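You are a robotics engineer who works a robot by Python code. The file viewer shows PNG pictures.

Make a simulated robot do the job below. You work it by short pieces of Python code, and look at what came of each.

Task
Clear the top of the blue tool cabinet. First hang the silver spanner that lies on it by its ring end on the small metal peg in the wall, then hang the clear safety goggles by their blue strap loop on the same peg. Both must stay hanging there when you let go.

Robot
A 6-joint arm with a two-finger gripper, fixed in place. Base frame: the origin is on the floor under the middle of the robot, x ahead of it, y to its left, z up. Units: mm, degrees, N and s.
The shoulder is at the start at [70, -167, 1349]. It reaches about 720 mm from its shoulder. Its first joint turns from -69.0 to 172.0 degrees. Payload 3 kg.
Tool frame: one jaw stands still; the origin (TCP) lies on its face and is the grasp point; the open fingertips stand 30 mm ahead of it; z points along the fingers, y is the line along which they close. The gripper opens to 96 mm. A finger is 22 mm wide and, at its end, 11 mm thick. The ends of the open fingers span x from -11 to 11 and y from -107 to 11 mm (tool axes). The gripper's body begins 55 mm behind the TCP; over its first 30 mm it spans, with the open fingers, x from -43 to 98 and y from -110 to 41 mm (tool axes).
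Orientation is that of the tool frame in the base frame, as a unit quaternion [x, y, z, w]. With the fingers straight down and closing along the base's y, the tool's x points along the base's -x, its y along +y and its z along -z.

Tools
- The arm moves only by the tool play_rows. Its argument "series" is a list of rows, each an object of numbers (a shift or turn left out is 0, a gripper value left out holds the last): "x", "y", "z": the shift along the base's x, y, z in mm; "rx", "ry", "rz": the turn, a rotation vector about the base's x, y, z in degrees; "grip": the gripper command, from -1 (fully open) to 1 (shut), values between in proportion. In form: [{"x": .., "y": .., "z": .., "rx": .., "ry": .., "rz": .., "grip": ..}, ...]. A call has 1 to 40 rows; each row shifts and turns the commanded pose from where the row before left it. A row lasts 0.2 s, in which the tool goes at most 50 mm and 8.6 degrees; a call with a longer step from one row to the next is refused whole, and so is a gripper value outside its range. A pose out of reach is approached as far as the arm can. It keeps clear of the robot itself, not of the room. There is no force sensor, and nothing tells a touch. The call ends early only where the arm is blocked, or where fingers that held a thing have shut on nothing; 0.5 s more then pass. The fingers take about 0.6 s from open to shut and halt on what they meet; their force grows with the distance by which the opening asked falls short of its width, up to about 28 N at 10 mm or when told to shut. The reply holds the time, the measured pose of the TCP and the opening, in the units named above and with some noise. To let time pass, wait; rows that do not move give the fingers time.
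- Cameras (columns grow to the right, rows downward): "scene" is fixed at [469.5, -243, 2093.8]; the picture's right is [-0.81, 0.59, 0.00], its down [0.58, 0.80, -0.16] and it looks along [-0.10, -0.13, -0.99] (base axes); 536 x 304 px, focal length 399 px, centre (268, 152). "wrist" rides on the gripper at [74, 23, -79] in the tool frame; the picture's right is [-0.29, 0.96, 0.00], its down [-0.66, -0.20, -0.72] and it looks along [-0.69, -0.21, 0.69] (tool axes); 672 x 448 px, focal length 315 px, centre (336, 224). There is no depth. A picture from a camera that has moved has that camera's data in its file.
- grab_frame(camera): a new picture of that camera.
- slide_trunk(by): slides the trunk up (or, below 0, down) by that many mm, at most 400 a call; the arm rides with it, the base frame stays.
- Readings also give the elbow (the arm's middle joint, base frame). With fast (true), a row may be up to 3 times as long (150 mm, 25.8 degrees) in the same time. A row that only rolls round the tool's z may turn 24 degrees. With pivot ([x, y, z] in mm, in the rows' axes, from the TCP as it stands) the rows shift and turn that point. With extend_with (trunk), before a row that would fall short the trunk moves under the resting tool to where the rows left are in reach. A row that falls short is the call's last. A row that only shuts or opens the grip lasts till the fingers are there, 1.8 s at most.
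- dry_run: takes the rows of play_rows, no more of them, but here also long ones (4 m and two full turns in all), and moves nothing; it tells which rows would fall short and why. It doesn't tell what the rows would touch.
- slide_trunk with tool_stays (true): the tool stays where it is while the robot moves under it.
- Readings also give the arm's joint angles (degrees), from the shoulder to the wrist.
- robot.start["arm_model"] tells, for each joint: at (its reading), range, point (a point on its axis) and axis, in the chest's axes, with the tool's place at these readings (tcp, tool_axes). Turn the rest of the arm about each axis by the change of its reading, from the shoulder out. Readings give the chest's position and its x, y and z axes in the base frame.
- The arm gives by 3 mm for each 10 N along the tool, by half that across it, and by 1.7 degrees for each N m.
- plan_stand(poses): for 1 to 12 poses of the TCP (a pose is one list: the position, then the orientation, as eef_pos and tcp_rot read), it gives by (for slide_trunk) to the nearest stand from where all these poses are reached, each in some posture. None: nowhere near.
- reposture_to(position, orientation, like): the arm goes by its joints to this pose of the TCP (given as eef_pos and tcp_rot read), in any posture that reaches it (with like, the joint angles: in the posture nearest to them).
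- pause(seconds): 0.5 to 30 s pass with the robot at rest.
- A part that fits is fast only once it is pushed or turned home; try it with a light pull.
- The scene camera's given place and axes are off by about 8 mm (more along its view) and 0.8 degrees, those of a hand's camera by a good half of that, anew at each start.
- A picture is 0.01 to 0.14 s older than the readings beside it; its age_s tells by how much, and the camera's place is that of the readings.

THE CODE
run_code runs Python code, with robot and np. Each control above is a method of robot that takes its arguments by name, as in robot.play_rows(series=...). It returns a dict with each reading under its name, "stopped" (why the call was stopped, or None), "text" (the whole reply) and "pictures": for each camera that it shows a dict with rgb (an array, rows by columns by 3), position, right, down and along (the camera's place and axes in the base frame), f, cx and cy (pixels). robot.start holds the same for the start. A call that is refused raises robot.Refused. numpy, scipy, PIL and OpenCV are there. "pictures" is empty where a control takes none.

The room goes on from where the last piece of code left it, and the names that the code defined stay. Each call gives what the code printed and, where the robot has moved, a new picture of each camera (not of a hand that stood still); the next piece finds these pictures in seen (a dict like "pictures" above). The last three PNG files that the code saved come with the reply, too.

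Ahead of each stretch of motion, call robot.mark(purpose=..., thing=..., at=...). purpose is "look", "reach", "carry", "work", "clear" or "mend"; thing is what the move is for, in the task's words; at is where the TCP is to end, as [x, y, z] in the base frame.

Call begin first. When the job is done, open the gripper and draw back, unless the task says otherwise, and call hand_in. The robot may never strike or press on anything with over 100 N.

Request:
begin()

```text
The code runs in /workdir/runs/start0.
t: 0.0
eef_pos: [360.1, -250.0, 1327.7]
tcp_rot: [-0.001, 1.0, 0.0, 0.0]
gripper_width: 96.1
joint angles: [-3.2, 143.3, 0.0, 103.2, -37.9, 76.3, -171.9]
elbow: [108.8, -323.5, 1554.6]
trunk travel left (down, up): [-927.0, 13.0]
chest position: [0.1, -3.3, 1349.3]
chest axes: [[1.0, 0.0, -0.0003], [0.0, 1.0, 0.0022], [0.0003, -0.0022, 1.0]]
at 0 s; pictures: scene, wrist
```

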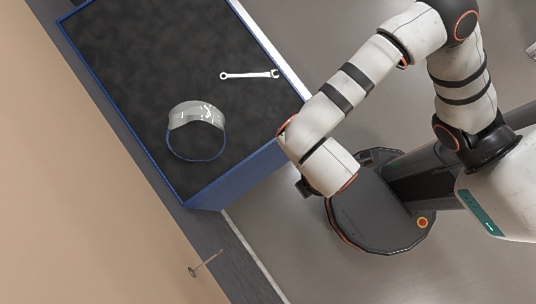

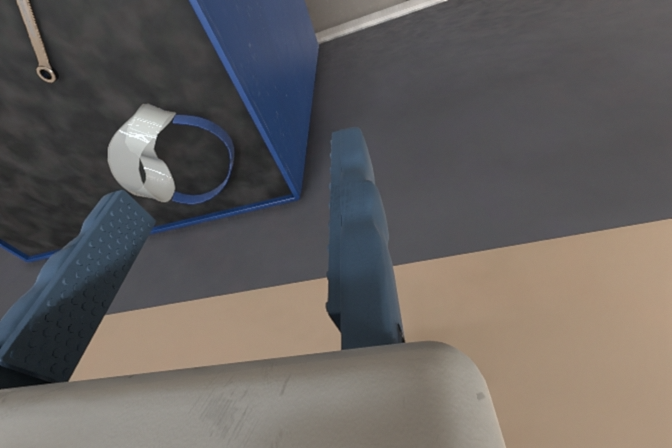

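```python
from PIL import Image
import json
s=robot.start
print(s.keys())
for k,v in s.items():
    if k not in('pictures',): print(k,v)
for c,p in s['pictures'].items():
    print(c,{k:v for k,v in p.items() if k!='rgb'})
def up(p,name,box=None,k=3):
    im=Image.fromarray(np.array(p['rgb']).astype(np.uint8))
    if box: im=im.crop(box)
    im=im.resize((im.width*k,im.height*k),Image.BICUBIC); im.save(name)
up(s['pictures']['scene'],'a.png')
up(s['pictures']['wrist'],'b.png',k=2)
```

```text
dict_keys(['stopped', 'text', 't', 'eef_pos', 'tcp_rot', 'gripper_width', 'joint angles', 'elbow', 'trunk travel left (down, up)', 'chest position', 'chest axes', 'pictures', 'arm_model'])
stopped None
text t: 0.0
eef_pos: [360.1, -250.0, 1327.7]
tcp_rot: [-0.001, 1.0, 0.0, 0.0]
gripper_width: 96.1
joint angles: [-3.2, 143.3, 0.0, 103.2, -37.9, 76.3, -171.9]
elbow: [108.8, -323.5, 1554.6]
trunk travel left (down, up): [-927.0, 13.0]
chest position: [0.1, -3.3, 1349.3]
chest axes: [[1.0, 0.0, -0.0003], [0.0, 1.0, 0.0022], [0.0003, -0.0022, 1.0]]
t 0.0
eef_pos [360.1, -250.0, 1327.7]
tcp_rot [-0.001, 1.0, 0.0, 0.0]
gripper_width 96.1
joint angles [-3.2, 143.3, 0.0, 103.2, -37.9, 76.3, -171.9]
elbow [108.8, -323.5, 1554.6]
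trunk travel left (down, up) [-927.0, 13.0]
chest position [0.1, -3.3, 1349.3]
chest axes [[1.0, 0.0, -0.0003], [0.0, 1.0, 0.0022], [0.0003, -0.0022, 1.0]]
arm_model {'at': [-3.16, 143.33, 0.0, 103.22, -37.91, 76.31, -171.91], 'range': [[-66.0, 170.0], [-23.0, 147.0], [0.0, 0.0], [2.0, 144.0], [-164.0, 164.0], [-115.0, 115.0], [-172.0, 172.0]], 'point': [[69.6, -99.7, 0.2], [69.6, -164.0, 0.4], [73.1, -210.9, 63.5], [108.6, -320.4, 209.4], [196.6, -324.9, 210.8], [359.6, -244.4, 168.5], [359.7, -244.6, 113.5]], 'axis': [[0.0, -1.0, 0.0022], [-0.9985, 0.0001, 0.0548], [0.0, 0.0, 0.0], [0.0327, 0.8034, 0.5946], [0.962, 0.136, -0.2367], [-0.1407, 0.99, -0.003], [0.0004, -0.003, -1.0]], 'slides': [False, False, False, False, False, False, False], 'tcp': [359.7, -245.0, -21.5], 'tool_axes': [[-1.0, 0.0001, -0.0004], [0.0001, 1.0, -0.003], [0.0004, -0.003, -1.0]]}
scene {'position': array([ 469.5, -243. , 2093.8]), 'right': array([-0.8087,  0.5882,  0.    ]), 'down': array([ 0.5803,  0.7979, -0.1632]), 'along': array([-0.096 , -0.1319, -0.9866]), 'f': 398.8, 'cx': 268.0, 'cy': 152.0, 'age_s': 0.044}
wrist {'position': array([ 287.2, -227.1, 1406.2]), 'right': array([0.2927, 0.9561, 0.0037]), 'down': array([ 0.6598, -0.2049,  0.723 ]), 'along': array([ 0.692 , -0.2092, -0.6909]), 'f': 315.2, 'cx': 336.0, 'cy': 224.0, 'age_s': 0.026}
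at 0 s; pictures: a.png, b.png
```

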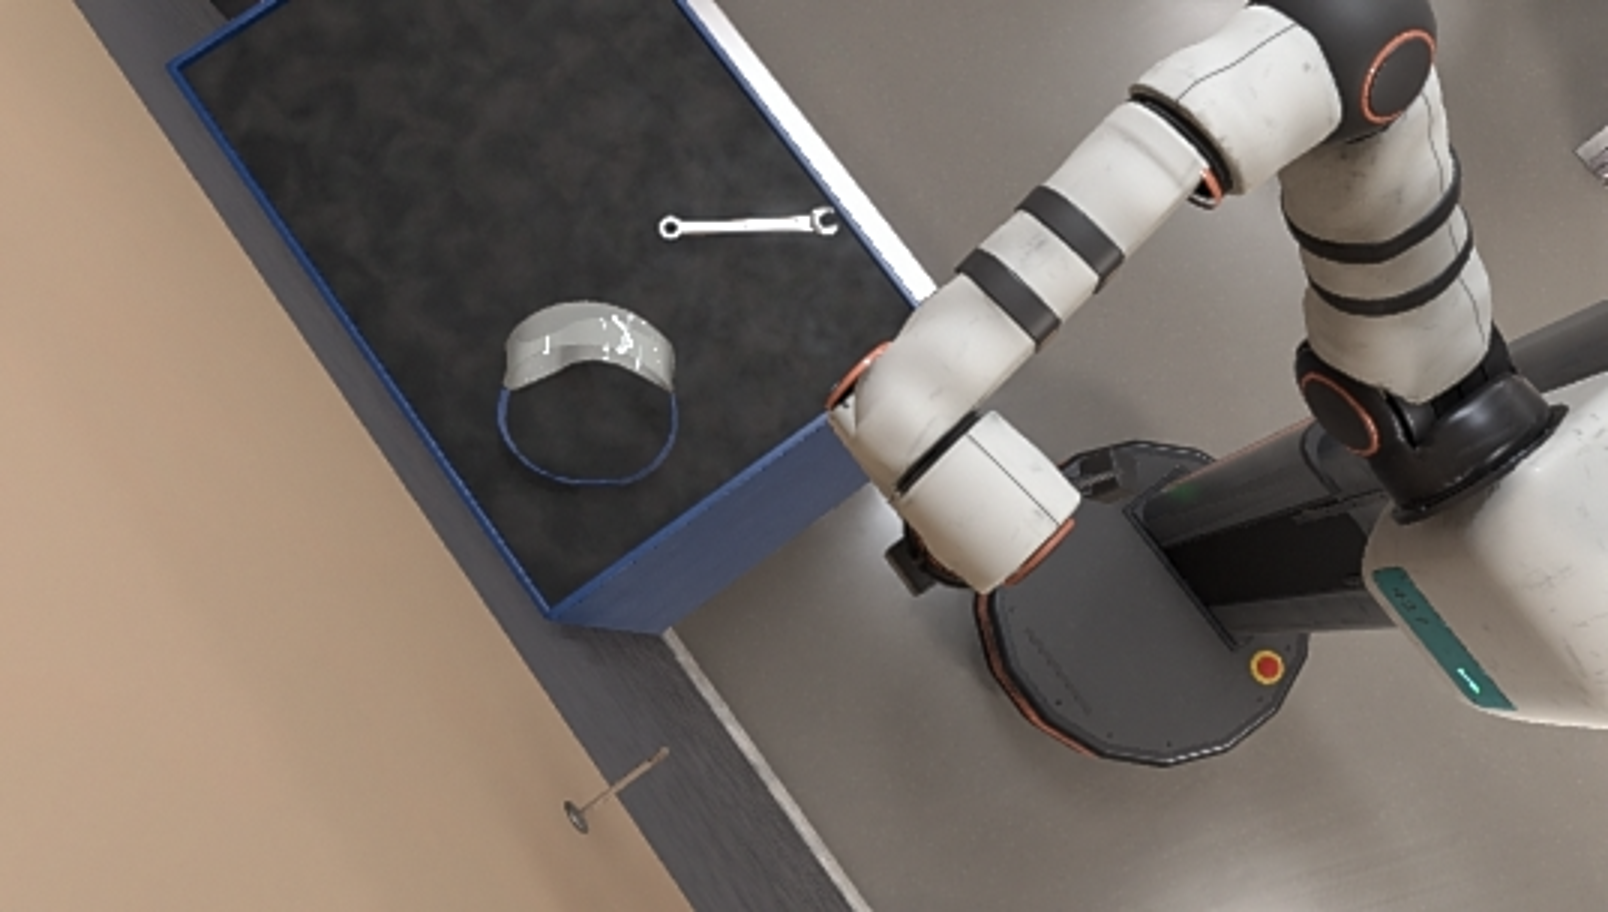

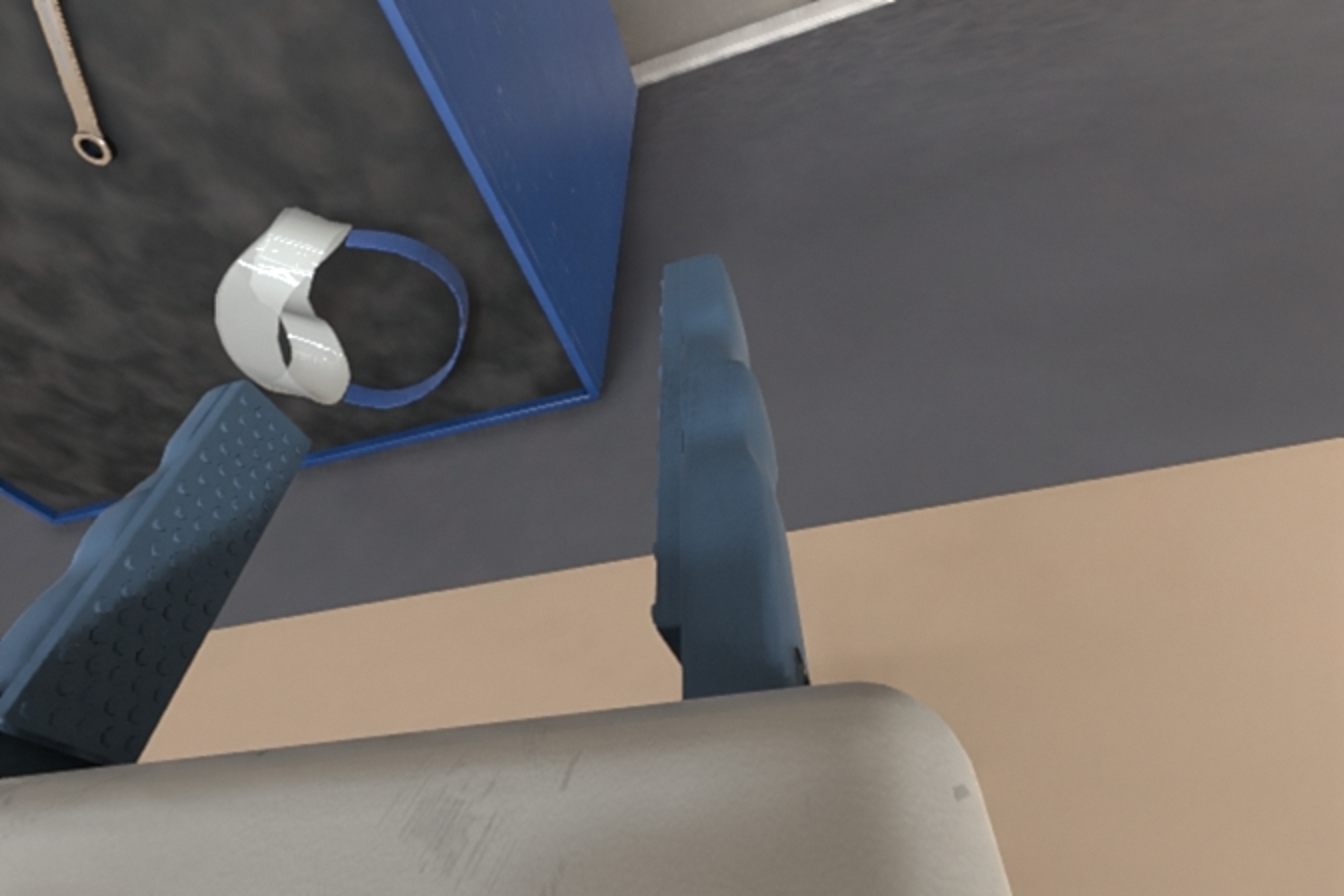

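```python
from scipy.spatial.transform import Rotation as Rot
np.set_printoptions(precision=1,suppress=True)
def ray(p,u,v):
    d=np.array(p['along'])+np.array(p['right'])*(u-p['cx'])/p['f']+np.array(p['down'])*(v-p['cy'])/p['f']
    return np.array(p['position'],float),d/np.linalg.norm(d)
def tri(*rs):
    A=np.zeros((3,3));b=np.zeros(3)
    for o,d in rs:
        M=np.eye(3)-np.outer(d,d);A+=M;b+=M@o
    x=np.linalg.solve(A,b)
    return x,[round(float(np.linalg.norm(np.cross(x-o,d))),1) for o,d in rs]
def onz(p,u,v,z):
    o,d=ray(p,u,v);return o+d*(z-o[2])/d[2]
def onplane(p,u,v,q,n):
    o,d=ray(p,u,v);return o+d*((np.array(q)-o)@n)/(d@n)
def proj(p,X):
    d=np.array(X)-p['position'];z=d@p['along']
    return np.array([p['cx']+p['f']*(d@p['right'])/z,p['cy']+p['f']*(d@p['down'])/z])
S0=s['pictures']['scene'];W0=s['pictures']['wrist']
for n,a,b in [('ring',(669,227),(92,148)),('corner',(549,617),(598,398)),('far',(168,66),(54,523)),('floor',(667,632),(636,88)),('strapL',(505,389),(346,396)),('strapR',(673,390),(349,238))]:
    print(n,tri(ray(S0,a[0]/3,a[1]/3),ray(W0,b[0]/2,b[1]/2)))
up(S0,'a.png',(175,235,240,290),16)
up(S0,'b.png',(210,55,295,95),14)
up(S0,'c.png',(155,90,240,175),12)
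```

```text
ring (array([ 333. , -661.5,  952.4]), [2.0, 2.0])
corner (array([ 643.1, -408.8,  965.3]), [2.1, 2.1])
far (array([  648.1, -1105. ,   950.7]), [1.6, 1.6])
floor (array([ 628.7, -398.4,  140.2]), [3.0, 3.0])
strapL (array([ 553.7, -606.4,  992.3]), [1.7, 1.7])
strapR (array([ 428. , -511.4,  990.3]), [4.1, 4.1])
at 0 s; pictures: a.png, b.png, c.png
```

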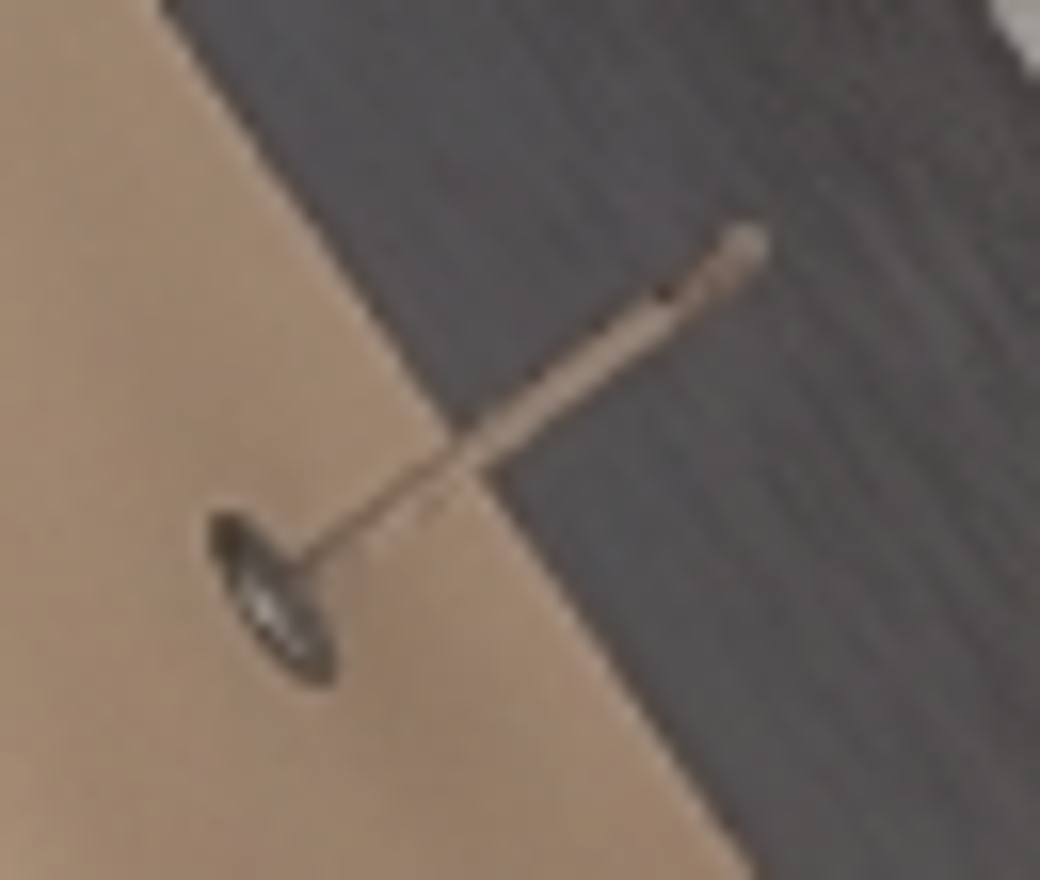

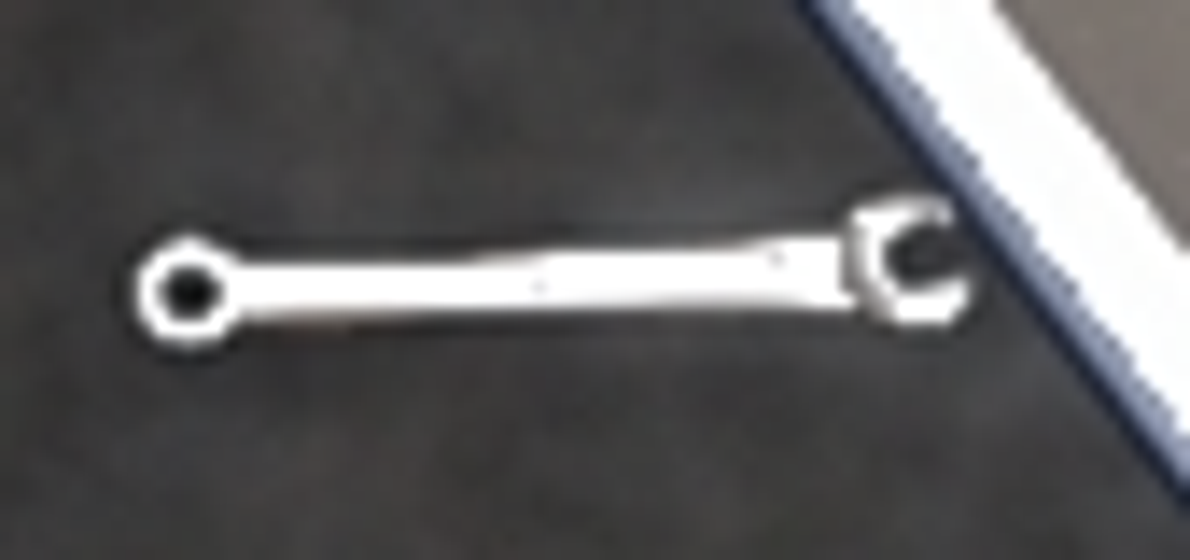

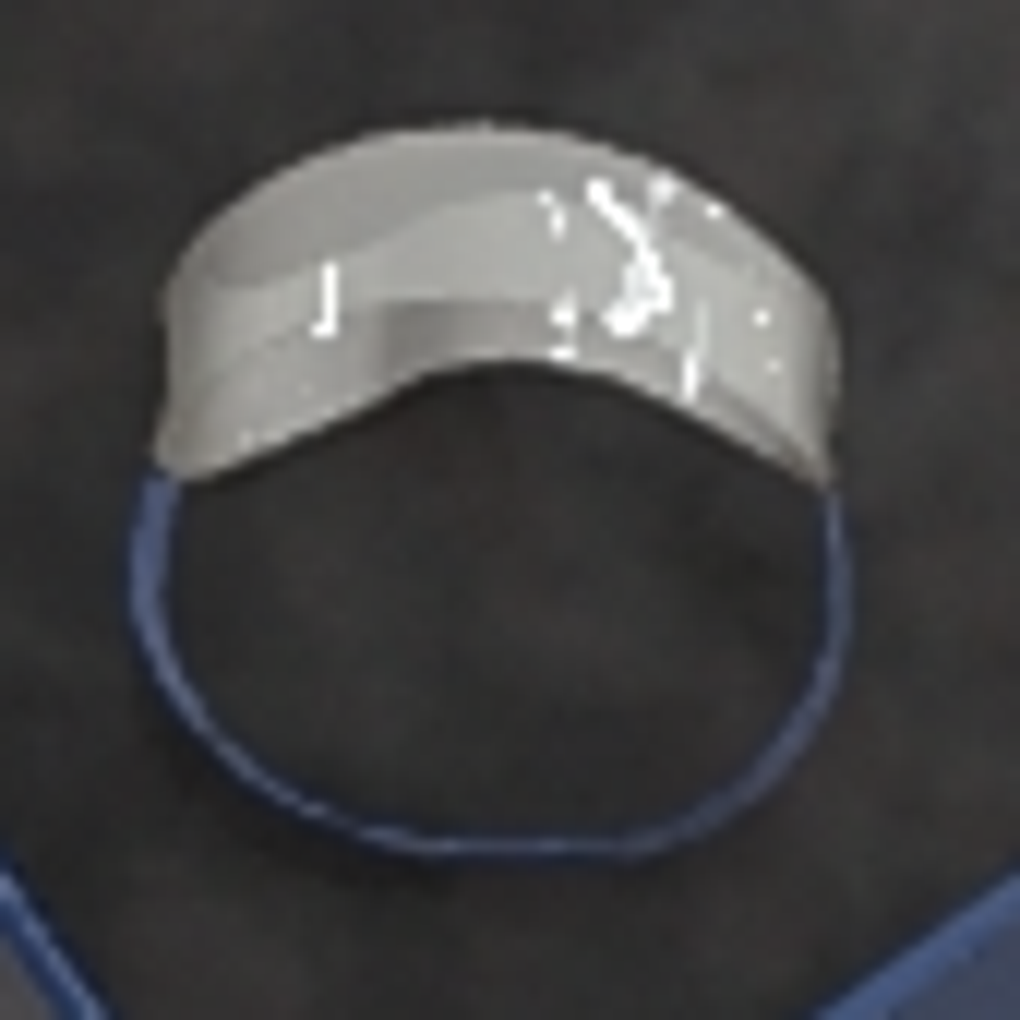

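```python
# wall boundary line: planes from each camera
def plane(p,a,b):
    o,d1=ray(p,*a);_,d2=ray(p,*b);n=np.cross(d1,d2);return o,n/np.linalg.norm(n)
o,n=plane(W0,(220/2,629/2),(1340/2,439/2))
for uv in [(76/3,0),(695/3,910/3),(400/3,478/3)]:
    print(onplane(S0,*uv,o,n))
for xw in (640,650,660,670,680):
    b=onplane(S0,191.9,272.5,[xw,0,0],np.array([1.,0,0]))
    t=onplane(S0,221.6,250.3,b,np.array([0,1.,0]))
    k=onz(S0,216.5,254.5,b[2])
    print(xw,b,k,t,proj(W0,b),proj(W0,k))
for z in (945,955):
  print([onz(S0,u,v,z) for u,v in [(210+189/14,55+292/14),(210+850/14,55+272/14),(210+965/14,55+260/14)]])
  print([onz(S0,u/3,v/3,z) for u,v in [(680,0),(915,300),(549,617),(830,412)]])
```

```text
[  649.8 -1061.5  1140.8]
[ 647.4 -137.6 1151.3]
[ 649.3 -545.5 1146. ]
640 [ 640.  -245.2 1337.9] [ 585.3 -245.  1337.9] [ 555.3 -245.2 1469.6] [427.5 423.8] [421.6 409. ]
650 [ 650.  -245.4 1293.6] [ 592.1 -245.2 1293.6] [ 560.3 -245.4 1433. ] [419.7 377.2] [413.1 357. ]
660 [ 660.  -245.5 1249.2] [ 598.9 -245.3 1249.2] [ 565.4 -245.5 1396.4] [413.4 340. ] [406.4 316.2]
670 [ 670.  -245.6 1204.9] [ 605.7 -245.4 1204.9] [ 570.4 -245.6 1359.8] [408.3 309.6] [401.  283.3]
680 [ 680.  -245.7 1160.6] [ 612.5 -245.5 1160.6] [ 575.4 -245.7 1323.2] [404.1 284.4] [396.6 256.3]
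[array([ 329.4, -663.7,  945. ]), array([ 211.6, -583.6,  945. ]), array([ 189.9, -571.2,  945. ])]
[array([ 179.5, -860.6,  945. ]), array([ 175.9, -458.8,  945. ]), array([ 645.4, -413.7,  945. ]), array([ 311.4, -416.9,  945. ])]
[array([ 330.6, -660. ,  955. ]), array([ 213.8, -580.6,  955. ]), array([ 192.4, -568.3,  955. ])]
[array([ 182. , -855.2,  955. ]), array([ 178.5, -457. ,  955. ]), array([ 643.9, -412.3,  955. ]), array([ 312.8, -415.4,  955. ])]
at 0 s; pictures: none, as the robot has not moved
```

```python
up(W0,'a.png',(360,270,440,360),11)
up(W0,'b.png',(0,0,100,100),10)
up(W0,'c.png',(95,90,250,220),7)
```

```text
at 0 s; pictures: a.png, b.png, c.png
```

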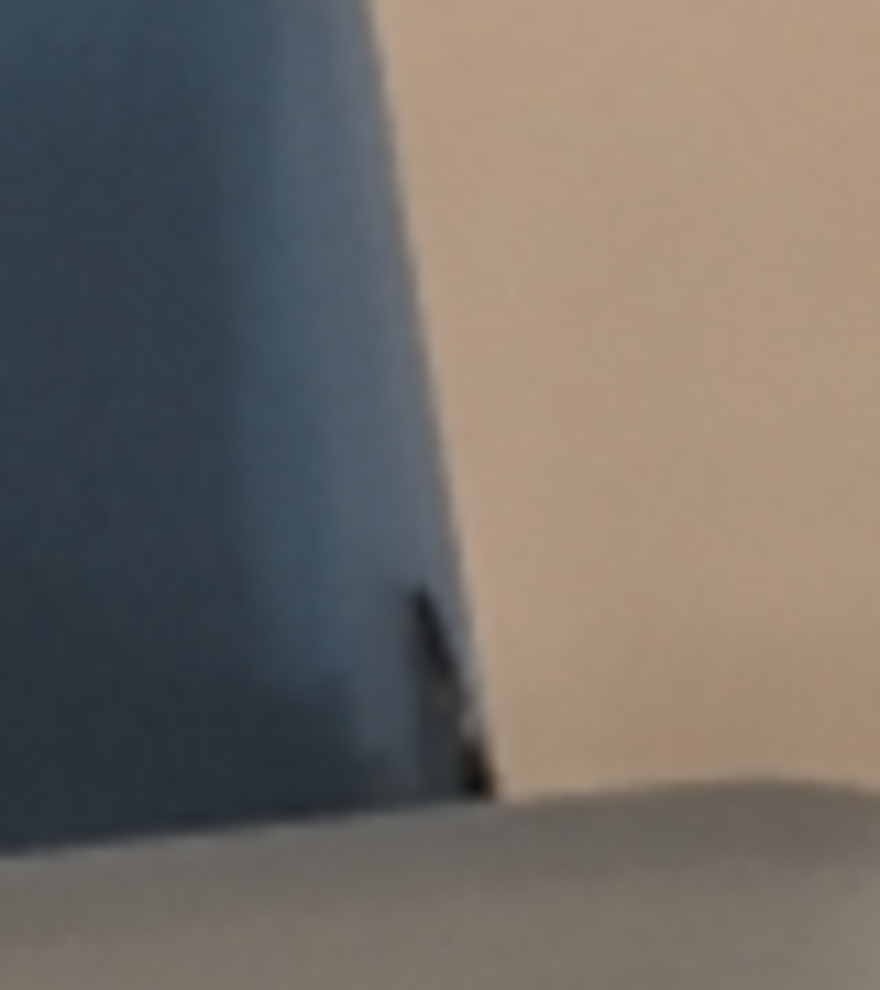

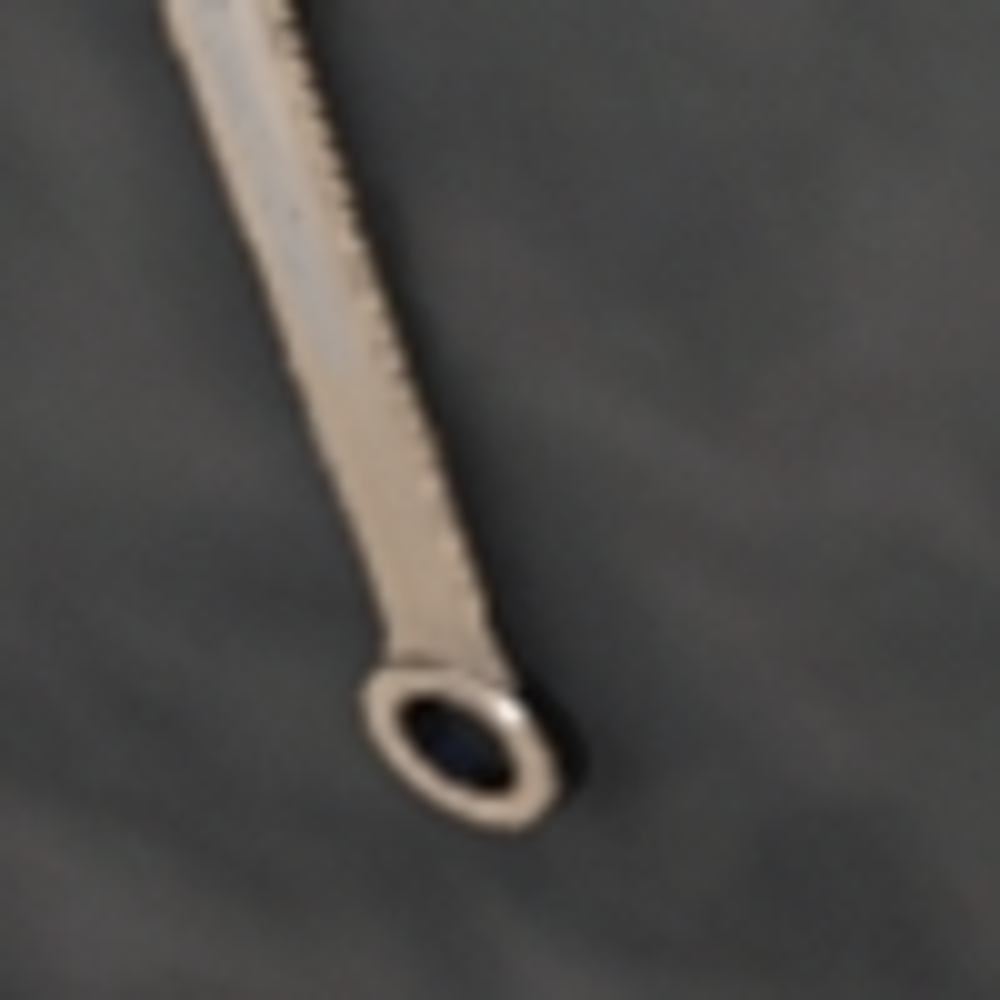

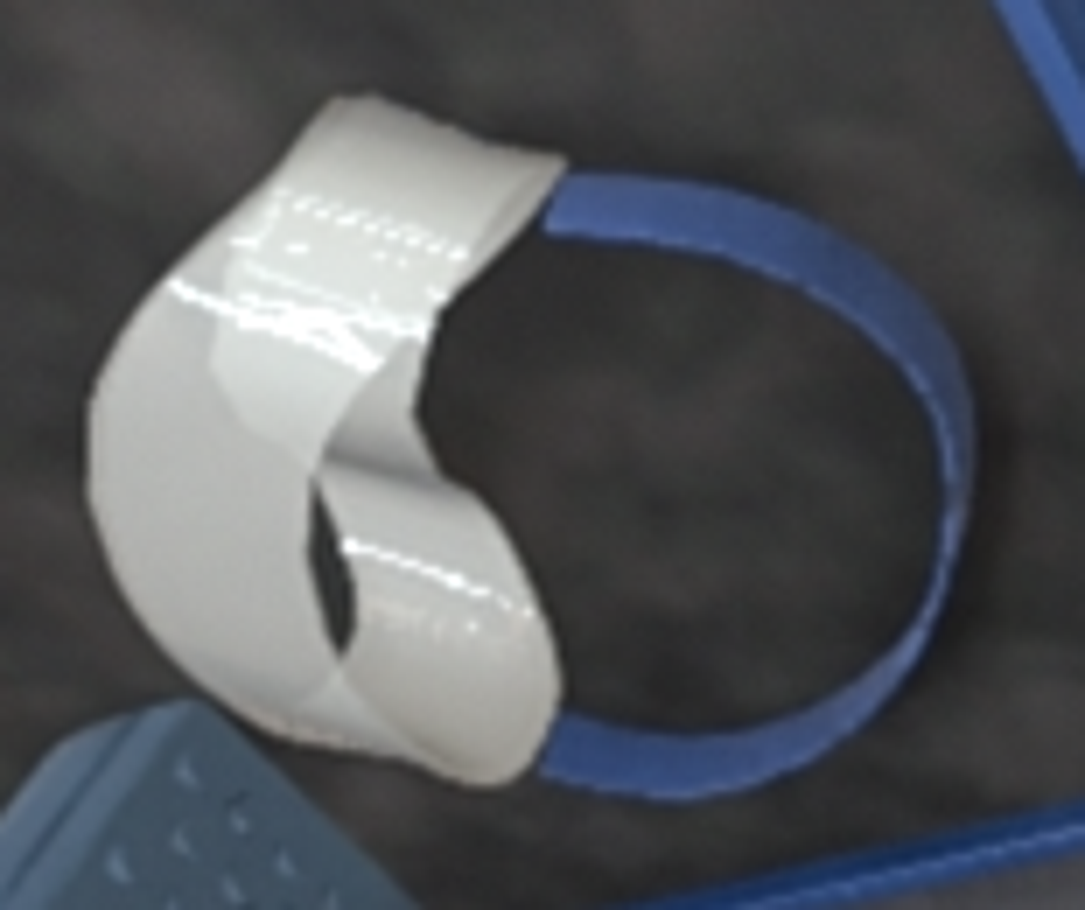

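```python
am=s['arm_model']
from scipy.optimize import least_squares
AX=np.array(am['axis'],float);PT=np.array(am['point'],float);AT=np.array(am['at']);RG=np.array(am['range'])
def fk(q,cz=1349.3,full=False):
    R=np.eye(3);t=np.zeros(3);pts=[]
    for i in range(7):
        pts.append(R@PT[i]+t)
        if i==2: continue
        r=Rot.from_rotvec(AX[i]/np.linalg.norm(AX[i])*np.radians(q[i]-AT[i])).as_matrix()
        t=t+R@(PT[i]-r@PT[i]);R=R@r
    C=np.array(s['chest axes']).T;c=np.array([0.1,-3.3,cz])
    P=C@(R@np.array(am['tcp'])+t)+c;M=C@R@np.array(am['tool_axes']).T
    if full: return P,M,[C@p+c for p in pts]
    return P,M
idx=[0,1,3,4,5,6]
def ik(P,M,q0,cz=1349.3):
    def f(x):
        q=np.zeros(7);q[idx]=x;p,m=fk(q,cz)
        return np.r_[p-P,200*Rot.from_matrix(m@M.T).as_rotvec()]
    x0=np.clip(np.array(q0,float)[idx],RG[idx,0]+.01,RG[idx,1]-.01)
    r=least_squares(f,x0,bounds=(RG[idx,0],RG[idx,1]))
    q=np.zeros(7);q[idx]=r.x;return q,np.linalg.norm(r.fun)
def frame(x,z):
    z=np.array(z,float);z/=np.linalg.norm(z);x=np.array(x,float);x-=z*(x@z);x/=np.linalg.norm(x)
    return np.c_[x,np.cross(z,x),z]
def quat(M): return Rot.from_matrix(M).as_quat().tolist()
def allik(P,M,cz,n=25):
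    out=[];rng=np.random.default_rng(0)
    for i in range(n):
        q,e=ik(np.array(P,float),M,rng.uniform(RG[:,0],RG[:,1]),cz)
        if e<1 and not any(np.abs(q-o).max()<3 for o in out): out.append(q)
    return out
print(fk(s['joint angles']))
u=np.array([117,-80,0.]);u/=np.linalg.norm(u)
ring=np.array([332,-661,952.])
Mg=frame(u,[0,0,-1]);Pg=ring-48*u+[0,0,25]
def pitchM(a): a=np.radians(a);return frame([np.sin(a),0,np.cos(a)],[np.cos(a),0,-np.sin(a)])
print(Pg)
print(robot.plan_stand(poses=[Pg.tolist()+quat(Mg)])['text'])
for cz in (1349,1280,1230,1180):
    print(cz,'g',allik(Pg,Mg,cz,12))
    print(cz,'h0',allik([590,-245,1245],pitchM(0),cz,12))
    print(cz,'h30',allik([520,-245,1290],pitchM(30),cz,12))
```

```text
(array([ 359.9, -248.3, 1327. ]), array([[-1.,  0., -0.],
       [ 0.,  1., -0.],
       [ 0., -0., -1.]]))
[ 292.4 -633.9  977. ]
by: None
1349 g []
1349 h0 [array([  17.6,   35.7,    0. ,  103.8, -159.2,   29.9,   16.2])]
1349 h30 [array([  32.9,   48.4,    0. ,  115.3, -137.6,   80.8,   18.9])]
1280 g []
1280 h0 [array([  26.9,   38.4,    0. ,  106.9, -154.8,   41.3,   15.8]), array([-39. , 142.1,   0. , 106. , -29.2, -52.4, -12.3])]
1280 h30 [array([  48.5,   43.1,    0. ,  111. , -137.8,   94.1,   14.2]), array([ -7.4, 147. ,   0. , 106.7, -78.3,  12.4,  47.1])]
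1230 g [array([  38.8,   72.3,    0. ,   20.8, -132. ,   90.1,  -28.6])]
1230 h0 [array([  35.3,   38.4,    0. ,  106.6, -151.7,   49.3,   13.6]), array([-30.1, 141.4,   0. , 107. , -26.5, -44.6, -15.1])]
1230 h30 [array([  60.2,   38.1,    0. ,  106. , -140.8,  102.7,   10. ]), array([ -2.9, 145.8,   0. , 103.1, -57.2,  17.8,  24.7])]
1180 g [array([  43.4,   75.5,    0. ,   25.8, -134.8,   97.8,  -27.2]), array([-49.8, 104. ,   0. ,  26.9, -39.8,  78.1, -27.8])]
1180 h0 [array([  44.7,   36.7,    0. ,  104.6, -149.8,   56.9,   10.3]), array([-22.5, 142.4,   0. , 106.1, -23.1, -36.5, -16.5])]
1180 h30 [array([  71.6,   32.9,    0. ,   99.4, -145.6,  109.4,    5.4])]
at 0 s; pictures: scene, wrist
```

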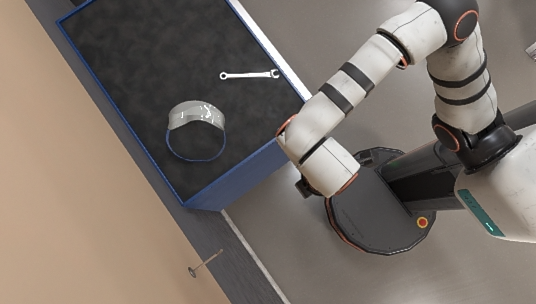

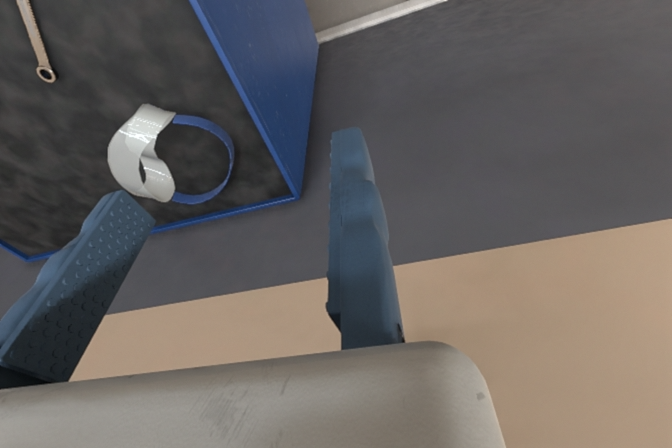

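```python
def graspM(lean,side=0):
    return Mg@Rot.from_euler('yx',[lean,side],degrees=True).as_matrix()
for d in (45,55,70,85):
    for lean in (0,5,10,15,20):
        P=ring-d*u+[0,0,-3]-30*graspM(lean)[:,2]
        r=robot.plan_stand(poses=[P.tolist()+quat(graspM(lean))])
        print(d,lean,P,r['text'])
def pose(r): return np.array(r['eef_pos']),Rot.from_quat(r['tcp_rot']).as_matrix()
def row(P0,M0,P1,M1,**k):
    d=P1-P0;rv=np.degrees(Rot.from_matrix(M1@M0.T).as_rotvec())
    return dict(x=float(d[0]),y=float(d[1]),z=float(d[2]),rx=float(rv[0]),ry=float(rv[1]),rz=float(rv[2]),**k)
P0,M0=pose(s)
print(robot.dry_run(series=[row(P0,M0,Pg+[0,0,100],Mg),dict(z=-100)])['text'])
```

```text
45 0 [ 294.9 -635.6  979. ] by: None
45 5 [ 292.7 -634.1  978.9] by: -200.0
45 10 [ 290.6 -632.7  978.5] by: -300.0
45 15 [ 288.4 -631.2  978. ] by: 0.0
45 20 [ 286.4 -629.8  977.2] by: 0.0
55 0 [ 286.6 -630.   979. ] by: -200.0
55 5 [ 284.4 -628.5  978.9] by: -100.0
55 10 [ 282.3 -627.   978.5] by: None
55 15 [ 280.2 -625.6  978. ] by: 0.0
55 20 [ 278.1 -624.2  977.2] by: 0.0
70 0 [ 274.2 -621.5  979. ] by: -100.0
70 5 [ 272.1 -620.   978.9] by: -300.0
70 10 [ 269.9 -618.5  978.5] by: 0.0
70 15 [ 267.8 -617.1  978. ] by: 0.0
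70 20 [ 265.7 -615.7  977.2] by: -400.0
85 0 [ 261.8 -613.   979. ] by: -300.0
85 5 [ 259.7 -611.5  978.9] by: 0.0
85 10 [ 257.5 -610.1  978.5] by: 0.0
85 15 [ 255.4 -608.6  978. ] by: -400.0
85 20 [ 253.4 -607.2  977.2] by: None
would fall short: row 1, 2 (row 1: joint 6 at its end (1 is at the shoulder); short by 459.0 mm and 145.0 degrees; the last pose is in reach with the trunk moved by -50.0 mm; with extend_with the robot looks for a place from which the rows are in reach)
at 0 s; pictures: scene, wrist
```

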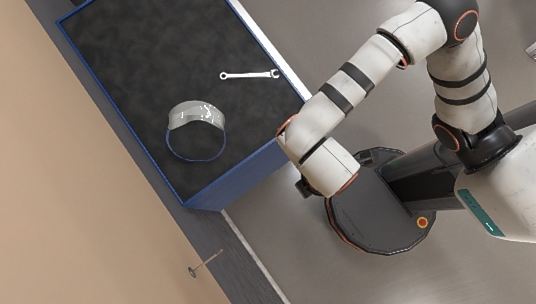

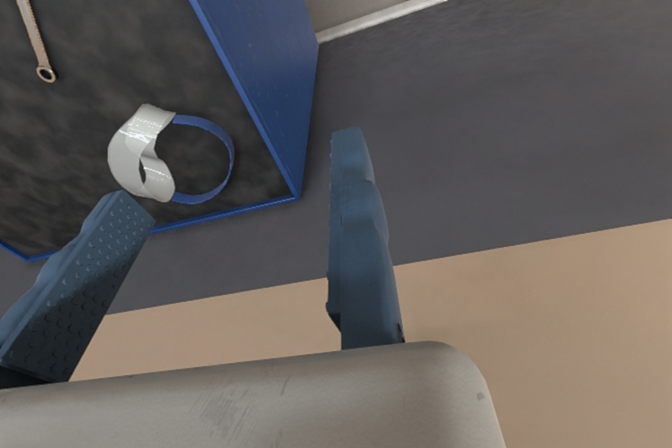

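```python
Pg=ring-48*u+Mg[:,1]*9; Pg[2]=978
Ppre=Pg+[0,0,210]
qB,e=ik(Ppre,Mg,[43,75,0,26,-134,97,-27],1349.3);print(qB,e)
q0=np.array(s['joint angles'])
for t in np.linspace(0,1,9):
    P,M,pts=fk(q0+(qB-q0)*t,full=True);print(t,P,M[:,2]*10,pts[3],pts[5])
for cz in (1230,1210,1190):
  for h in (0,30,70,120,180):
    print(cz,h,ik(Pg+[0,0,h],Mg,qB,cz))
```

```text
[  61.8   75.1    0.    22.9 -152.   103.3  -31.9] 5.501108347893114e-13
0.0 [ 359.9 -248.3 1327. ] [ -0.  -0. -10.] [ 108.9 -324.3 1557.9] [ 359.9 -248.2 1517. ]
0.125 [ 383.9 -327.9 1376.9] [ 2.3 -1.1 -9.7] [  81.2 -353.7 1535.8] [ 340.2 -306.5 1560.5]
0.25 [ 384.4 -415.2 1417.6] [ 3.8 -2.3 -9. ] [  61.5 -379.1 1506.6] [ 312.2 -371.2 1587.8]
0.375 [ 364.3 -502.7 1436.8] [ 4.4 -3.4 -8.3] [  51.3 -399.7 1473. ] [ 281.2 -438.6 1595.1]
0.5 [ 332.8 -580.6 1426. ] [ 4.2 -4.  -8.2] [  51.5 -415.2 1438. ] [ 253.6 -504.3 1581. ]
0.625 [ 301.8 -638.8 1385.1] [ 3.4 -4.  -8.5] [  62.1 -425.3 1404.6] [ 236.2 -562.9 1546.4]
0.75 [ 281.7 -669.5 1322.3] [ 2.5 -3.2 -9.1] [  82.  -429.6 1375.7] [ 234.6 -608.5 1496. ]
0.875 [ 277.4 -669.4 1251.6] [ 1.3 -1.8 -9.8] [ 109.5 -428.2 1354.1] [ 251.8 -635.9 1436.9]
1.0 [ 287.3 -641.3 1188. ] [ -0.   0. -10.] [ 142.2 -420.9 1341.5] [ 287.3 -641.2 1378. ]
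1230 0 (array([  47.3,   71.8,    0. ,   14.6, -139.9,   88.8,  -32.5]), np.float64(2.6460728094185055e-13))
1230 30 (array([  47.3,   73.9,    0. ,   19.6, -139.2,   93.9,  -30.8]), np.float64(3.1443225493680003e-13))
1230 70 (array([  55. ,   75.2,    0. ,   22.4, -145.8,  100.2,  -30.9]), np.float64(1.5932094585345918e-11))
1230 120 (array([  73.9,   74. ,    0. ,   22.4, -163.8,  107.1,  -34.1]), np.float64(2.722286358923301e-10))
1230 180 (array([  76.6,   75.5,    0. ,   32.2, -164. ,  115. ,  -33.2]), np.float64(14.100093914866914))
1210 0 (array([  46.6,   73.3,    0. ,   18.3, -138.8,   92.3,  -31.2]), np.float64(3.6983731383700673e-13))
1210 30 (array([  50.2,   74.8,    0. ,   21.3, -141.5,   97.1,  -30.6]), np.float64(6.500171416356799e-13))
1210 70 (array([  61.5,   75.1,    0. ,   22.9, -151.7,  103.2,  -31.8]), np.float64(2.5493558736239817e-13))
1210 120 (array([  74.7,   74.5,    0. ,   26. , -164. ,  110.4,  -33.7]), np.float64(3.5339167327295744))
1210 180 (array([  78.1,   75.9,    0. ,   33.8, -164. ,  115. ,  -33.2]), np.float64(23.89158604178651))
1190 0 (array([  48.5,   74.4,    0. ,   20.6, -140.1,   95.5,  -30.6]), np.float64(9.115096220834767e-13))
1190 30 (array([  55. ,   75.2,    0. ,   22.4, -145.8,  100.2,  -30.9]), np.float64(1.5412232726772813e-11))
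1190 70 (array([  69.4,   74.5,    0. ,   22.7, -159.4,  105.9,  -33.2]), np.float64(4.4075884904148116e-13))
1190 120 (array([  75.4,   75. ,    0. ,   29.6, -164. ,  113.4,  -33.3]), np.float64(8.065487105250453))
1190 180 (array([  79.6,   76.2,    0. ,   35.6, -164. ,  115. ,  -33.2]), np.float64(34.73588426979156))
at 0 s; pictures: none, as the robot has not moved
```

```python
Pg=ring-48*u+Mg[:,1]*9; Pg[2]=978
robot.mark(purpose="reach",thing="silver spanner",at=Pg.tolist())
r=robot.reposture_to(position=(Pg+[0,0,200]).tolist(),orientation=quat(Mg),like=qB.tolist())
print(r['text'])
g=robot.grab_frame(camera='wrist');W1=g['pictures']['wrist'];up(W1,'a.png',k=2)
```

```text
t: 2.9
eef_pos: [289.0, -644.9, 1177.1]
tcp_rot: [0.956, -0.294, -0.002, -0.003]
gripper_width: 96.1
joint angles: [60.4, 74.8, 0.0, 22.2, -150.9, 102.2, -31.9]
elbow: [141.4, -419.3, 1338.7]
trunk travel left (down, up): [-927.0, 13.0]
chest position: [-0.4, -4.4, 1347.9]
chest axes: [[1.0, 0.0, 0.0], [0.0, 1.0, 0.0034], [0.0, -0.0034, 1.0]]
at 3 s; pictures: scene, wrist, a.png
```

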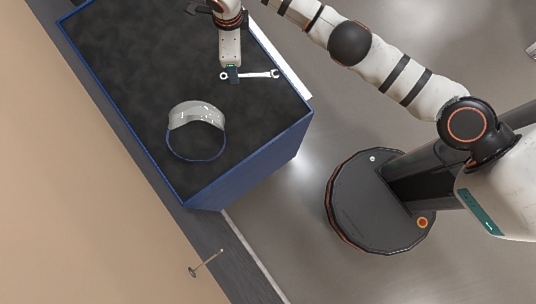

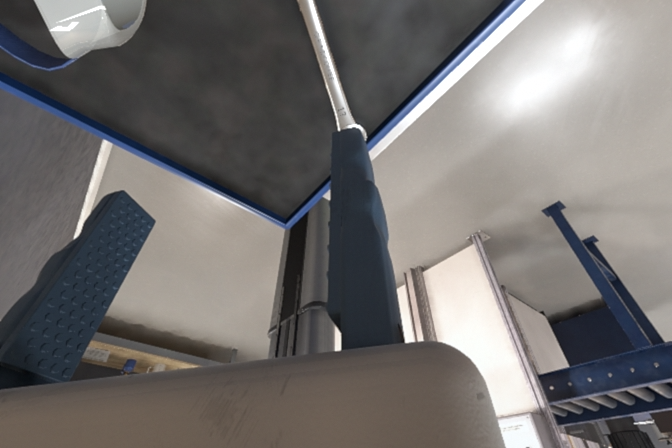

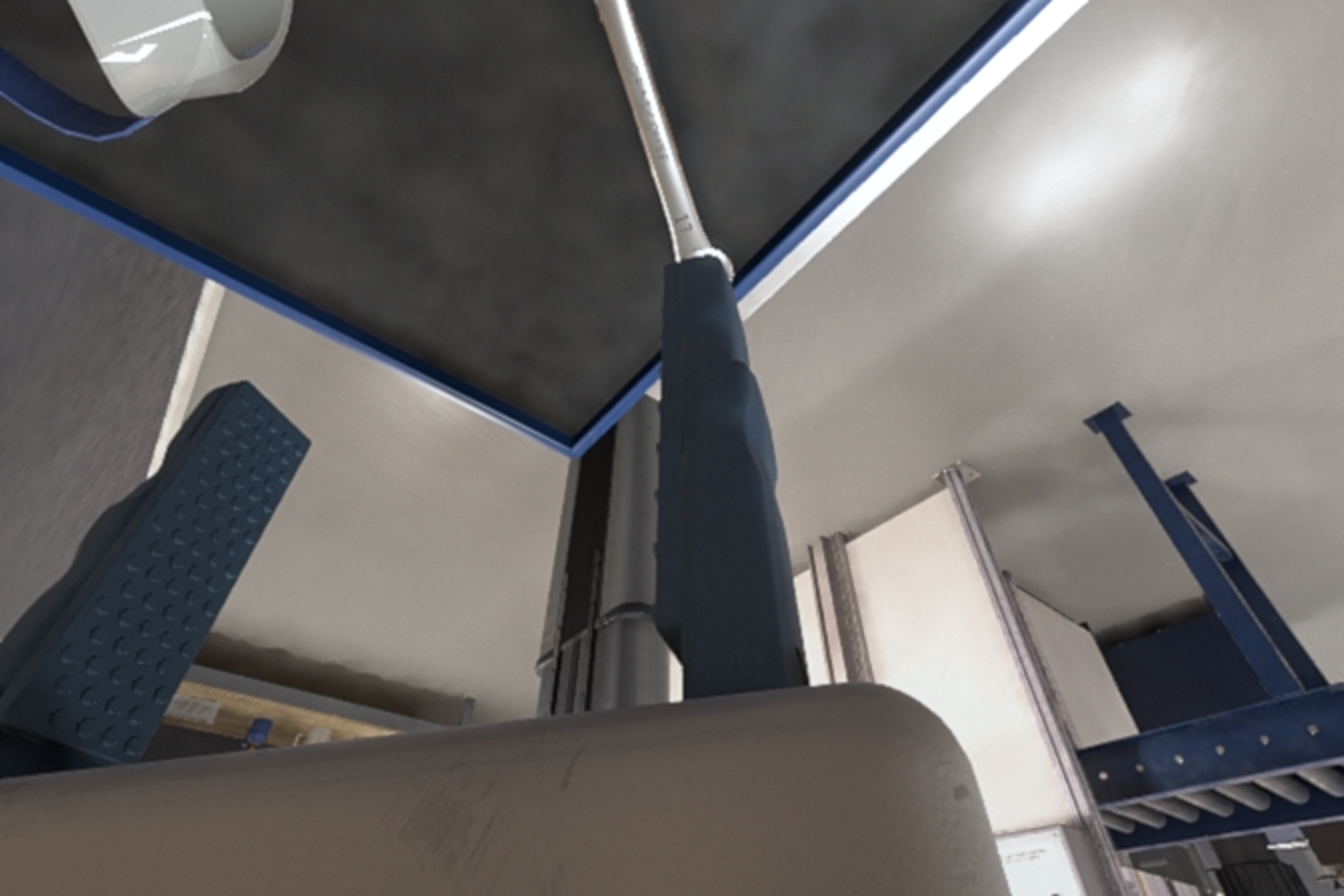

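```python
S1=seen['scene'];r1=g
print(tri(ray(W1,572/2,459/2),ray(S1,314.3,109.5)))
r=robot.slide_trunk(by=-135)
print(r['text'])
r2=robot.grab_frame(camera='wrist');W2=r2['pictures']['wrist'];up(W2,'a.png',k=2)
print(r2['text'])
```

```text
(array([ 184.1, -414. ,  968.4]), [6.8, 6.8])
t: 5.0
eef_pos: [288.2, -644.0, 1043.6]
tcp_rot: [0.956, -0.294, -0.001, -0.002]
gripper_width: 96.1
joint angles: [60.0, 75.1, 0.0, 22.7, -150.3, 102.4, -31.8]
elbow: [142.3, -420.7, 1201.9]
trunk travel left (down, up): [-792.0, 148.0]
chest position: [-0.9, -3.7, 1212.0]
chest axes: [[1.0, 0.0, -0.0001], [0.0, 1.0, 0.0032], [0.0001, -0.0032, 1.0]]
taken
at 5 s; pictures: scene, wrist, a.png
```

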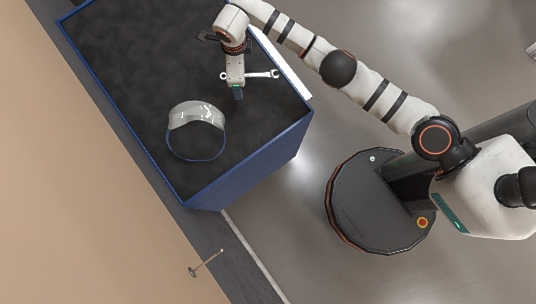

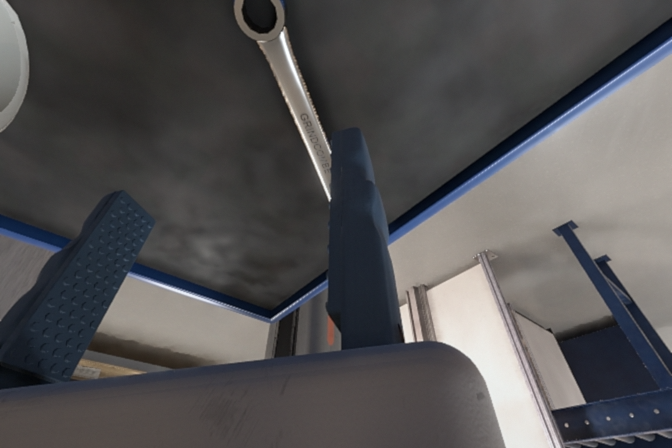

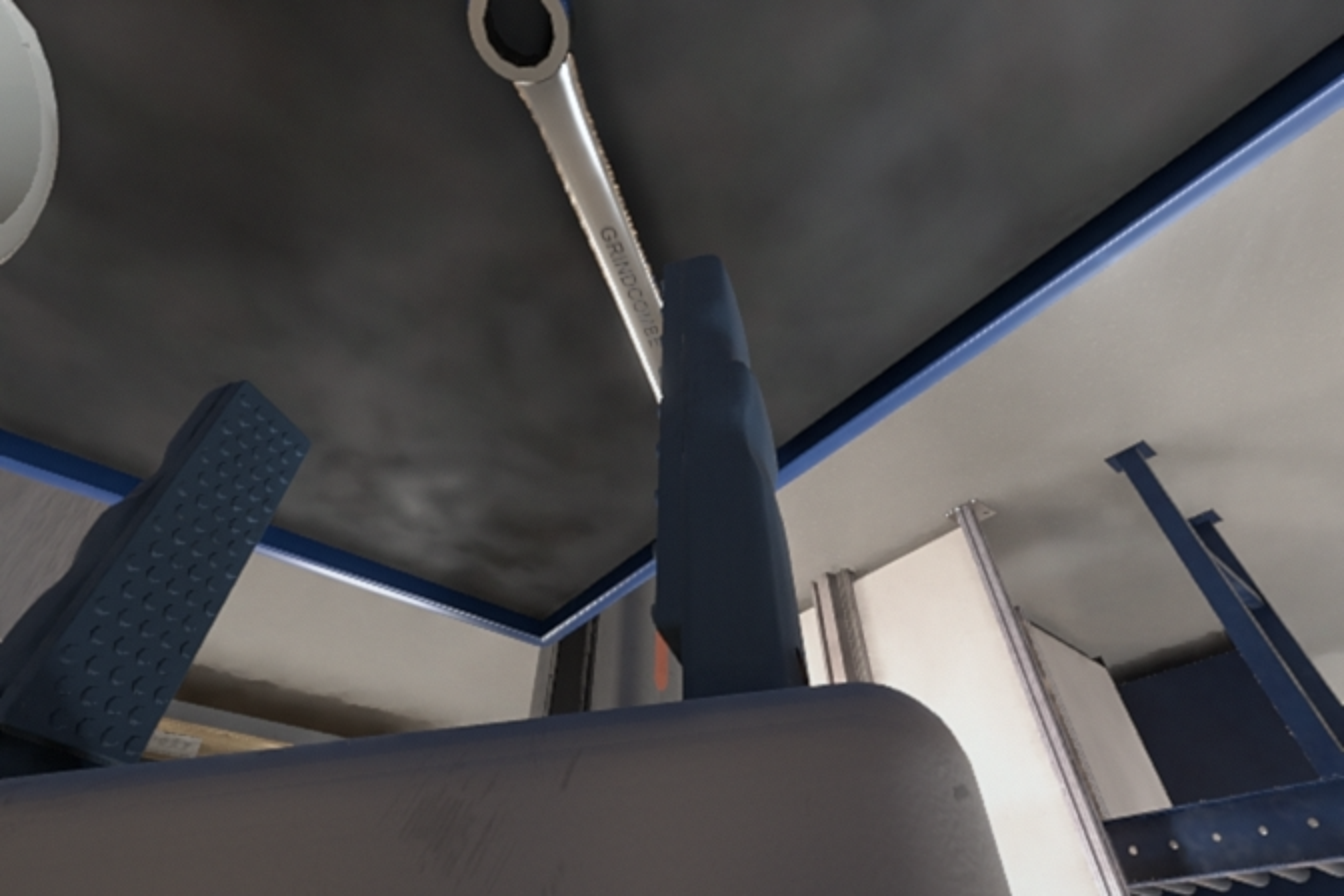

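```python
import cv2
r2=r
P2,M2=pose(r)
print({k:v for k,v in W2.items() if k!='rgb'})
def camM(p): return np.c_[p['right'],p['down'],p['along']]
np.set_printoptions(precision=3)
print(M2.T@(W2['position']-P2),M2.T@camM(W2)); print(M0.T@(W0['position']-P0),M0.T@camM(W0))
np.set_printoptions(precision=1)
for X,uv in [((11,-96,30),(123,190)),((-11,-96,30),(155.5,220.5)),((11,0,30),(332,132)),((11,11,30),(360,127.5))]:
    print(X,proj(W2,P2+M2@np.array(X)),uv)
print('ring',tri(ray(W2,259.5,12),ray(W0,46,74.6)))
print('corner',tri(ray(W2,541/2,646/2),ray(W1,572/2,459/2)))
def ortho(p,z,xs,ys):
    X,Y=np.meshgrid(xs,ys);D=np.stack([X,Y,np.full_like(X,z)],-1)-p['position']
    zz=D@p['along'];U=p['cx']+p['f']*(D@p['right'])/zz-.5;V=p['cy']+p['f']*(D@p['down'])/zz-.5
    return cv2.remap(np.array(p['rgb']).astype(np.uint8),U.astype('f4'),V.astype('f4'),cv2.INTER_CUBIC)
xs=np.arange(190,360,.3);ys=np.arange(-690,-550,.3)
Image.fromarray(np.hstack([ortho(p,952.,xs,ys) for p in (W0,W1,W2)])).save('a.png')
up(W2,'b.png',(220,0,380,210),5)
up(W1,'c.png',(270,0,390,150),7)
```

```text
{'position': array([ 335.2, -704.2, 1123.2]), 'right': array([-0.8, -0.6, -0. ]), 'down': array([-0.4,  0.5,  0.7]), 'along': array([-0.5,  0.6, -0.7]), 'f': 315.2, 'cx': 336.0, 'cy': 224.0, 'age_s': 0.017}
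[ 72.459  23.129 -79.899] [[-0.292 -0.662 -0.69 ]
 [ 0.956 -0.203 -0.211]
 [-0.    -0.721  0.693]]
[ 72.854  23.046 -78.5  ] [[-0.295 -0.659 -0.692]
 [ 0.956 -0.206 -0.211]
 [-0.004 -0.723  0.691]]
(11, -96, 30) [125.4 192.3] (123, 190)
(-11, -96, 30) [158.2 224.3] (155.5, 220.5)
(11, 0, 30) [325.3 137.5] (332, 132)
(11, 11, 30) [352.5 130. ] (360, 127.5)
ring (array([ 336.9, -654.7,  959.1]), [2.2, 2.2])
corner (array([ 191.3, -413.8,  967.8]), [0.3, 0.3])
at 5 s; pictures: a.png, b.png, c.png
```

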